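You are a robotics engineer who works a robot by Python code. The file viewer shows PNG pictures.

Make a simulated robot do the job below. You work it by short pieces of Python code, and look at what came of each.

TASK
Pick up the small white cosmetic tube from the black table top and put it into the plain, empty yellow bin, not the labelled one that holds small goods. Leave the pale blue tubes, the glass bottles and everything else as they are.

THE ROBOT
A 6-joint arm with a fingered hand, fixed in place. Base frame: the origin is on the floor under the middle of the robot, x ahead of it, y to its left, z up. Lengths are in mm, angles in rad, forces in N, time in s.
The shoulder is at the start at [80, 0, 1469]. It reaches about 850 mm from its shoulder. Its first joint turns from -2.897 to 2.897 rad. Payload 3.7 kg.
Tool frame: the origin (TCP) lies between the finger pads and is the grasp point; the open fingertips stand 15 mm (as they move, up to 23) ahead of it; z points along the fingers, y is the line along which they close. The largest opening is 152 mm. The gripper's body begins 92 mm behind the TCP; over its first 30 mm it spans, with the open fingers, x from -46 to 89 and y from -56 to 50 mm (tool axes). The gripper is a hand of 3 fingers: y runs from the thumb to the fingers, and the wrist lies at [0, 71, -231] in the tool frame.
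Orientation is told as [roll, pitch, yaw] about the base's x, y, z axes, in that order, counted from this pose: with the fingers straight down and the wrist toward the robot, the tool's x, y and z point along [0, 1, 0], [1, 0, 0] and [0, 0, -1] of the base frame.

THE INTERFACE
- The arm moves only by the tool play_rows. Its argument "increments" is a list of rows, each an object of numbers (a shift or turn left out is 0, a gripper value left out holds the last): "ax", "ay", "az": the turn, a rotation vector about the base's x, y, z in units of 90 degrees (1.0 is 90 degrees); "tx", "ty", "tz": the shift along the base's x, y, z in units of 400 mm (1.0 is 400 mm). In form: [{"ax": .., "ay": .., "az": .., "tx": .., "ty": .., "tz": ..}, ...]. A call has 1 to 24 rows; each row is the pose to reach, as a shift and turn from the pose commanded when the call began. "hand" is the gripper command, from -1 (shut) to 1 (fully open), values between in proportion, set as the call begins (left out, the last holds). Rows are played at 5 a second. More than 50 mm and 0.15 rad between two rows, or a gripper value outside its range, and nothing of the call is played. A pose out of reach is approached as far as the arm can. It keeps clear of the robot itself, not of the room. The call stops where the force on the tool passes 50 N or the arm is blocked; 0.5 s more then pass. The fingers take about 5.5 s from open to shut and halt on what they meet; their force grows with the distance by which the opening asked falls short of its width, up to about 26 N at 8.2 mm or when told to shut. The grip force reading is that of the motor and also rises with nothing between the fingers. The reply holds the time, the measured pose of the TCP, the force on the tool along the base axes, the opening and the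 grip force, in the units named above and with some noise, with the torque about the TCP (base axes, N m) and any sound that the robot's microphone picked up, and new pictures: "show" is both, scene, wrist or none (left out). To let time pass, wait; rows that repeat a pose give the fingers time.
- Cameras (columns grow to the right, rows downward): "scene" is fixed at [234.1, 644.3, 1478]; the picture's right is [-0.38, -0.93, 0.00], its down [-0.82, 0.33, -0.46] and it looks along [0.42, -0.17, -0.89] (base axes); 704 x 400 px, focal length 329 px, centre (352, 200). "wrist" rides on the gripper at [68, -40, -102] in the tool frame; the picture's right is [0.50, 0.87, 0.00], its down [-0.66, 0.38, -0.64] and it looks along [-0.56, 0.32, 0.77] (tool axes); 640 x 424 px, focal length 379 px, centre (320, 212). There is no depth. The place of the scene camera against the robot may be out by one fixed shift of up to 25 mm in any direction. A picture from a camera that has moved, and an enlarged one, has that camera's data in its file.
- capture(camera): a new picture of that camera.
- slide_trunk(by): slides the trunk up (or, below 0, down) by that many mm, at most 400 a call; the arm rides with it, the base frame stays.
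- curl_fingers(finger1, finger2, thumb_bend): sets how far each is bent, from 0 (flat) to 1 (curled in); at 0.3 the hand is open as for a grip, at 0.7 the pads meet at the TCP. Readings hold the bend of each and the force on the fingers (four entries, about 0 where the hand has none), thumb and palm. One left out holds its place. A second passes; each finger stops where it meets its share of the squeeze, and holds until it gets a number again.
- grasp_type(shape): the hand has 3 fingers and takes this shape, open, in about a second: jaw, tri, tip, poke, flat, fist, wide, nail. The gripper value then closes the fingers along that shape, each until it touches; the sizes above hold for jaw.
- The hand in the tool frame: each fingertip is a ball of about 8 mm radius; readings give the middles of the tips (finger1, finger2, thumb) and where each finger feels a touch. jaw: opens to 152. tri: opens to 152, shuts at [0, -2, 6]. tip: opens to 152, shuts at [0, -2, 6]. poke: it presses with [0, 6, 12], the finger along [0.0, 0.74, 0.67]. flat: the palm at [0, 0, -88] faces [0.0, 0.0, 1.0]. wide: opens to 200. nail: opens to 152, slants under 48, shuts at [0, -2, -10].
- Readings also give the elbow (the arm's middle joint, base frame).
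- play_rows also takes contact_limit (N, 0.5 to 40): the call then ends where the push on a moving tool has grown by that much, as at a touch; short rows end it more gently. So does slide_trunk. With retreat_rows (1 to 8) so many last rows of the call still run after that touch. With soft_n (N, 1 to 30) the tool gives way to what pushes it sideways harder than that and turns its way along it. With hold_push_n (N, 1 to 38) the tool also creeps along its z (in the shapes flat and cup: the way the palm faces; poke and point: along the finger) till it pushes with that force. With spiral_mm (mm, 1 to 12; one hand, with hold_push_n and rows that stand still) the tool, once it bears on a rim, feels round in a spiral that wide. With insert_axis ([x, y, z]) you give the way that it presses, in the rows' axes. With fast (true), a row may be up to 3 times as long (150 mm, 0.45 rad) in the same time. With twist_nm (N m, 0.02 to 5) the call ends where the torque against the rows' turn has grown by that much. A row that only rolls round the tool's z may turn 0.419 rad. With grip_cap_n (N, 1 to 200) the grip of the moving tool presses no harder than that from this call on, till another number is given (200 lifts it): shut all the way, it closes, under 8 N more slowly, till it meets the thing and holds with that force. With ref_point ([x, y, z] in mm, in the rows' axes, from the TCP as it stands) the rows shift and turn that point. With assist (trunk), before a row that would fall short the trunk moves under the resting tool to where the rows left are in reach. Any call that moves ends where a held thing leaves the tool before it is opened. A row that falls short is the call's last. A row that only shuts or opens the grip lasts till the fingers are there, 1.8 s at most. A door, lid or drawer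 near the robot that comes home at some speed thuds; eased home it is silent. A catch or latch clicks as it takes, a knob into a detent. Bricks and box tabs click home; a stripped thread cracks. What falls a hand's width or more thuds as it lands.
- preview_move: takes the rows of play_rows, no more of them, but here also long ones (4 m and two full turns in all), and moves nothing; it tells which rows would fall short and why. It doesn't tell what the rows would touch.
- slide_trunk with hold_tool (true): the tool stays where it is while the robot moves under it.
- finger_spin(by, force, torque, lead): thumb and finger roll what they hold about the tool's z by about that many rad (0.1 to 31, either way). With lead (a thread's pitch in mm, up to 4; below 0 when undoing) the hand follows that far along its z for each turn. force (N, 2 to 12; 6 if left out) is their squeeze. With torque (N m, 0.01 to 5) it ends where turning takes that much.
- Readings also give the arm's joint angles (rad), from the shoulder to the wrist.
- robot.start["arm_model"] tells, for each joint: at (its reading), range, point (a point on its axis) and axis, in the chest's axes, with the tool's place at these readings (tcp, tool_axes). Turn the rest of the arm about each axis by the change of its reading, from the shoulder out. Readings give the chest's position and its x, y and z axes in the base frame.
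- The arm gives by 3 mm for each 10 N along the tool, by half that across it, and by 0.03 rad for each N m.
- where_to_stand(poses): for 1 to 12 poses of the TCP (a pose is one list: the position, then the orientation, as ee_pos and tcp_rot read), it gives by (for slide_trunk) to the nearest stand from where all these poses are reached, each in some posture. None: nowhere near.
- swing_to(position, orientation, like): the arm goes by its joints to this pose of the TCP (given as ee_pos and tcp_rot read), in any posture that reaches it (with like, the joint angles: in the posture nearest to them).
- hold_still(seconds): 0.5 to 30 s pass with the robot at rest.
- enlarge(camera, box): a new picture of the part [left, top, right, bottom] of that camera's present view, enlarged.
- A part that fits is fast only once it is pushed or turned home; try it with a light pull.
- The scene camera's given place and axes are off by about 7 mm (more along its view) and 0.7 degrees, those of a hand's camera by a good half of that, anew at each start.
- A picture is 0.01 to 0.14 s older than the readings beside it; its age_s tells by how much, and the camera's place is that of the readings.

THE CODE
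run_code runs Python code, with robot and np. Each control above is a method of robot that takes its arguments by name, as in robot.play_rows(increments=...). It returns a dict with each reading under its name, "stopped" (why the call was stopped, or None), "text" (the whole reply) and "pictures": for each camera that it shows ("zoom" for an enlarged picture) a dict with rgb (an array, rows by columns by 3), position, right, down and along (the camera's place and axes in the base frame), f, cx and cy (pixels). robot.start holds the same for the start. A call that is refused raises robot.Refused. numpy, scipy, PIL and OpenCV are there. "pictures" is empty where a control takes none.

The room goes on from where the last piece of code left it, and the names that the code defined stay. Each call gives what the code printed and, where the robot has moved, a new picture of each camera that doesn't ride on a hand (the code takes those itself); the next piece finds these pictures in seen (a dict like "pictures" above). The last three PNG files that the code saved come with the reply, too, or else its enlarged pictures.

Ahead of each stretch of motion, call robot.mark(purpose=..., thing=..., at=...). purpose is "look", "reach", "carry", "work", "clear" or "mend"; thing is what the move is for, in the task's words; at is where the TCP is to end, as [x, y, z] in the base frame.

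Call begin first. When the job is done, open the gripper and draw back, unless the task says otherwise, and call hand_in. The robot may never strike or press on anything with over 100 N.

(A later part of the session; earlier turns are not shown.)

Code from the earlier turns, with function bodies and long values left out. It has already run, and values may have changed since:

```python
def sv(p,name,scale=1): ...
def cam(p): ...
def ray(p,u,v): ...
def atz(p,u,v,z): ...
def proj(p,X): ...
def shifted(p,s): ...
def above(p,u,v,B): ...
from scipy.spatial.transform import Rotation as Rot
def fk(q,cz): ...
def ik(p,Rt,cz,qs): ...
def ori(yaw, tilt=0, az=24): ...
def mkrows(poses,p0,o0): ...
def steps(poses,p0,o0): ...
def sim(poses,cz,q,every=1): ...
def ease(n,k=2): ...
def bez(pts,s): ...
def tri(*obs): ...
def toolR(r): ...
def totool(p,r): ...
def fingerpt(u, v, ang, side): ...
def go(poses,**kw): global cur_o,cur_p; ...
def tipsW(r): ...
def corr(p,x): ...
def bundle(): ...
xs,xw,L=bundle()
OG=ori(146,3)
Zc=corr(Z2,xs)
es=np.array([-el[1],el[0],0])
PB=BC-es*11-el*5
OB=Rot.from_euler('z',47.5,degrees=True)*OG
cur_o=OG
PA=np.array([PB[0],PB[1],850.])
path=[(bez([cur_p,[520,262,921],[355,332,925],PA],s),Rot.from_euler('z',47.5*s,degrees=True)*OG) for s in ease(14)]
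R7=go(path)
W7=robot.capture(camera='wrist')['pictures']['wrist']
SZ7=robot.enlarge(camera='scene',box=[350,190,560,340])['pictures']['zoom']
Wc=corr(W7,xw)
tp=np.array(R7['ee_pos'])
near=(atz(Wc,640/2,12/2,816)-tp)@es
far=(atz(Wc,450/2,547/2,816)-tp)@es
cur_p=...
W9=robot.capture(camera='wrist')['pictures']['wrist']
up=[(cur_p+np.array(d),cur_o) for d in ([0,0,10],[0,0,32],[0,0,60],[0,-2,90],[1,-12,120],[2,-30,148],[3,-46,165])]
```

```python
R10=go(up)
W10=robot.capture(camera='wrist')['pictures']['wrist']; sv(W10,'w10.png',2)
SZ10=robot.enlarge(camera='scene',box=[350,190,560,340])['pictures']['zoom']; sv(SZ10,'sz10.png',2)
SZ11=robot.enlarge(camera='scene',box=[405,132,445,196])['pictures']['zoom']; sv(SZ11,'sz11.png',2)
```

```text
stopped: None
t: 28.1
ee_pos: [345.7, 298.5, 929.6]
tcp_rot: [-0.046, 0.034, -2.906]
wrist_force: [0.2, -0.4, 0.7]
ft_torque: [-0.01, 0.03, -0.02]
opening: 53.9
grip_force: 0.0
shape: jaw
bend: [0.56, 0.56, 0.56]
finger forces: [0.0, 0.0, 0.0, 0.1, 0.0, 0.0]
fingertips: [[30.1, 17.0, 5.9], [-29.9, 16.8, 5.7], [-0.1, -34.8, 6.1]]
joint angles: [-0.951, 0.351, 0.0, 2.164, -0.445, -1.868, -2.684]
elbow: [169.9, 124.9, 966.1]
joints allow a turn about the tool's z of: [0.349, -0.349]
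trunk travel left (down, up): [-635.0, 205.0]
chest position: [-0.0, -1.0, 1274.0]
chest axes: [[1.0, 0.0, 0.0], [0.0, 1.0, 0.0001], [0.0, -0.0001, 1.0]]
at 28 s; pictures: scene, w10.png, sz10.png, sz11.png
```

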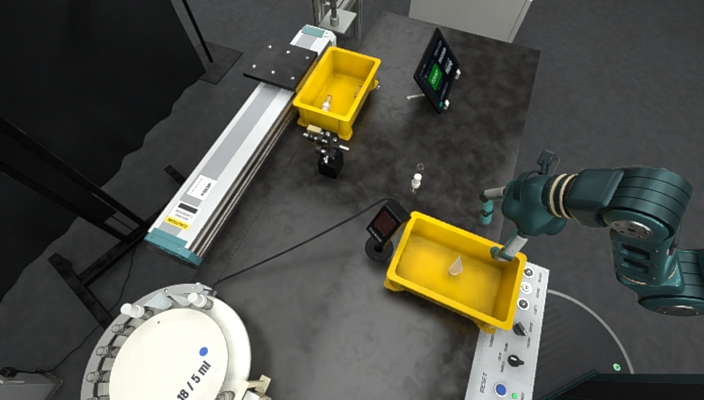

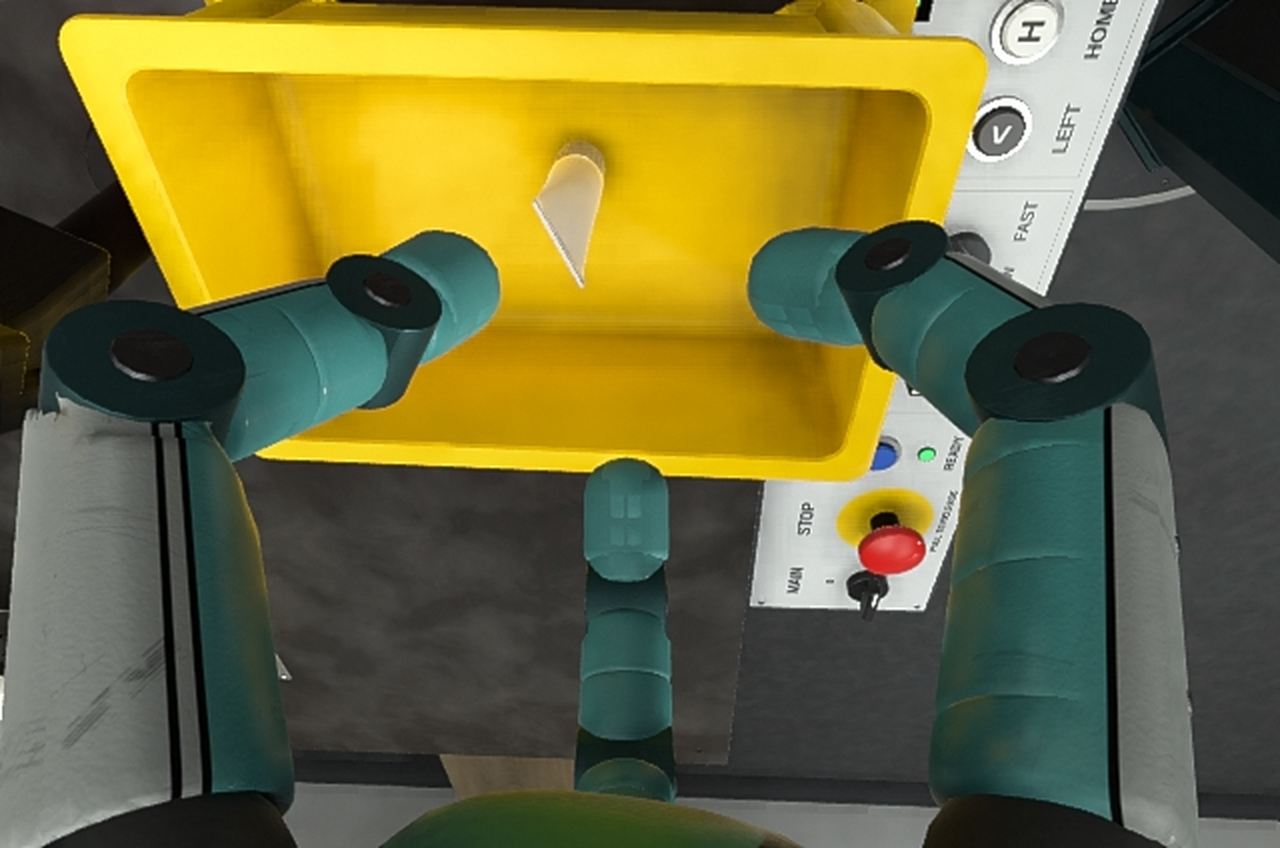

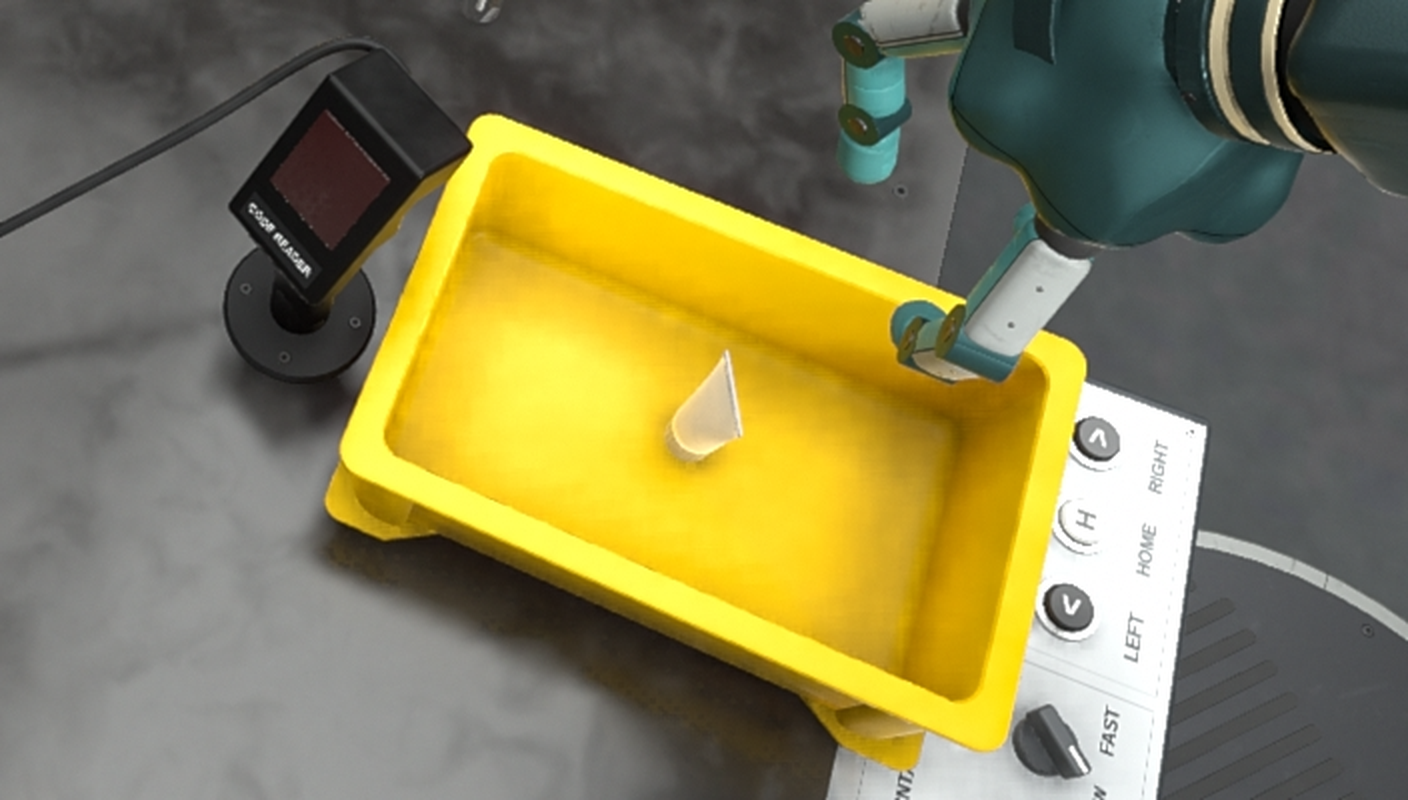

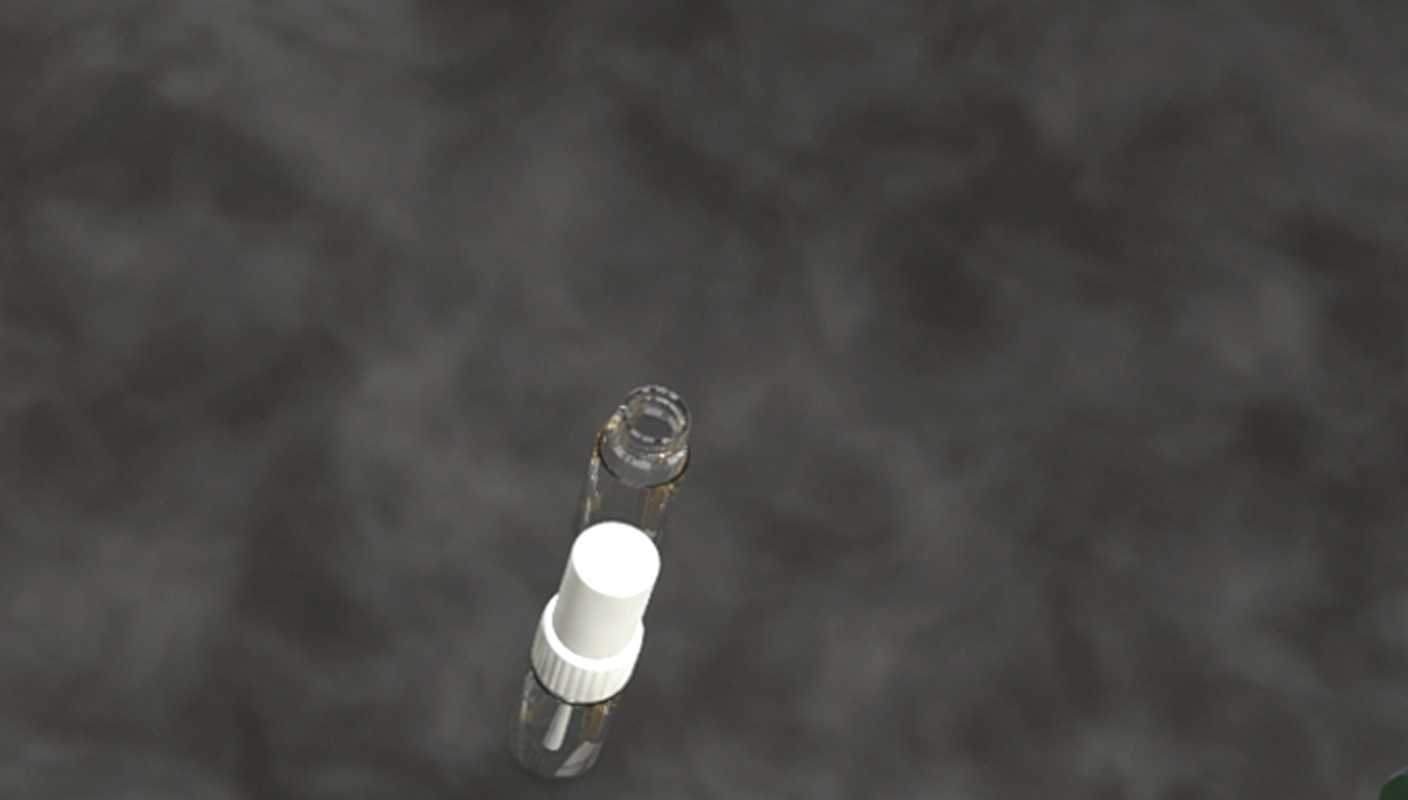

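Request:
hand_in()

```text
Handed in.
```

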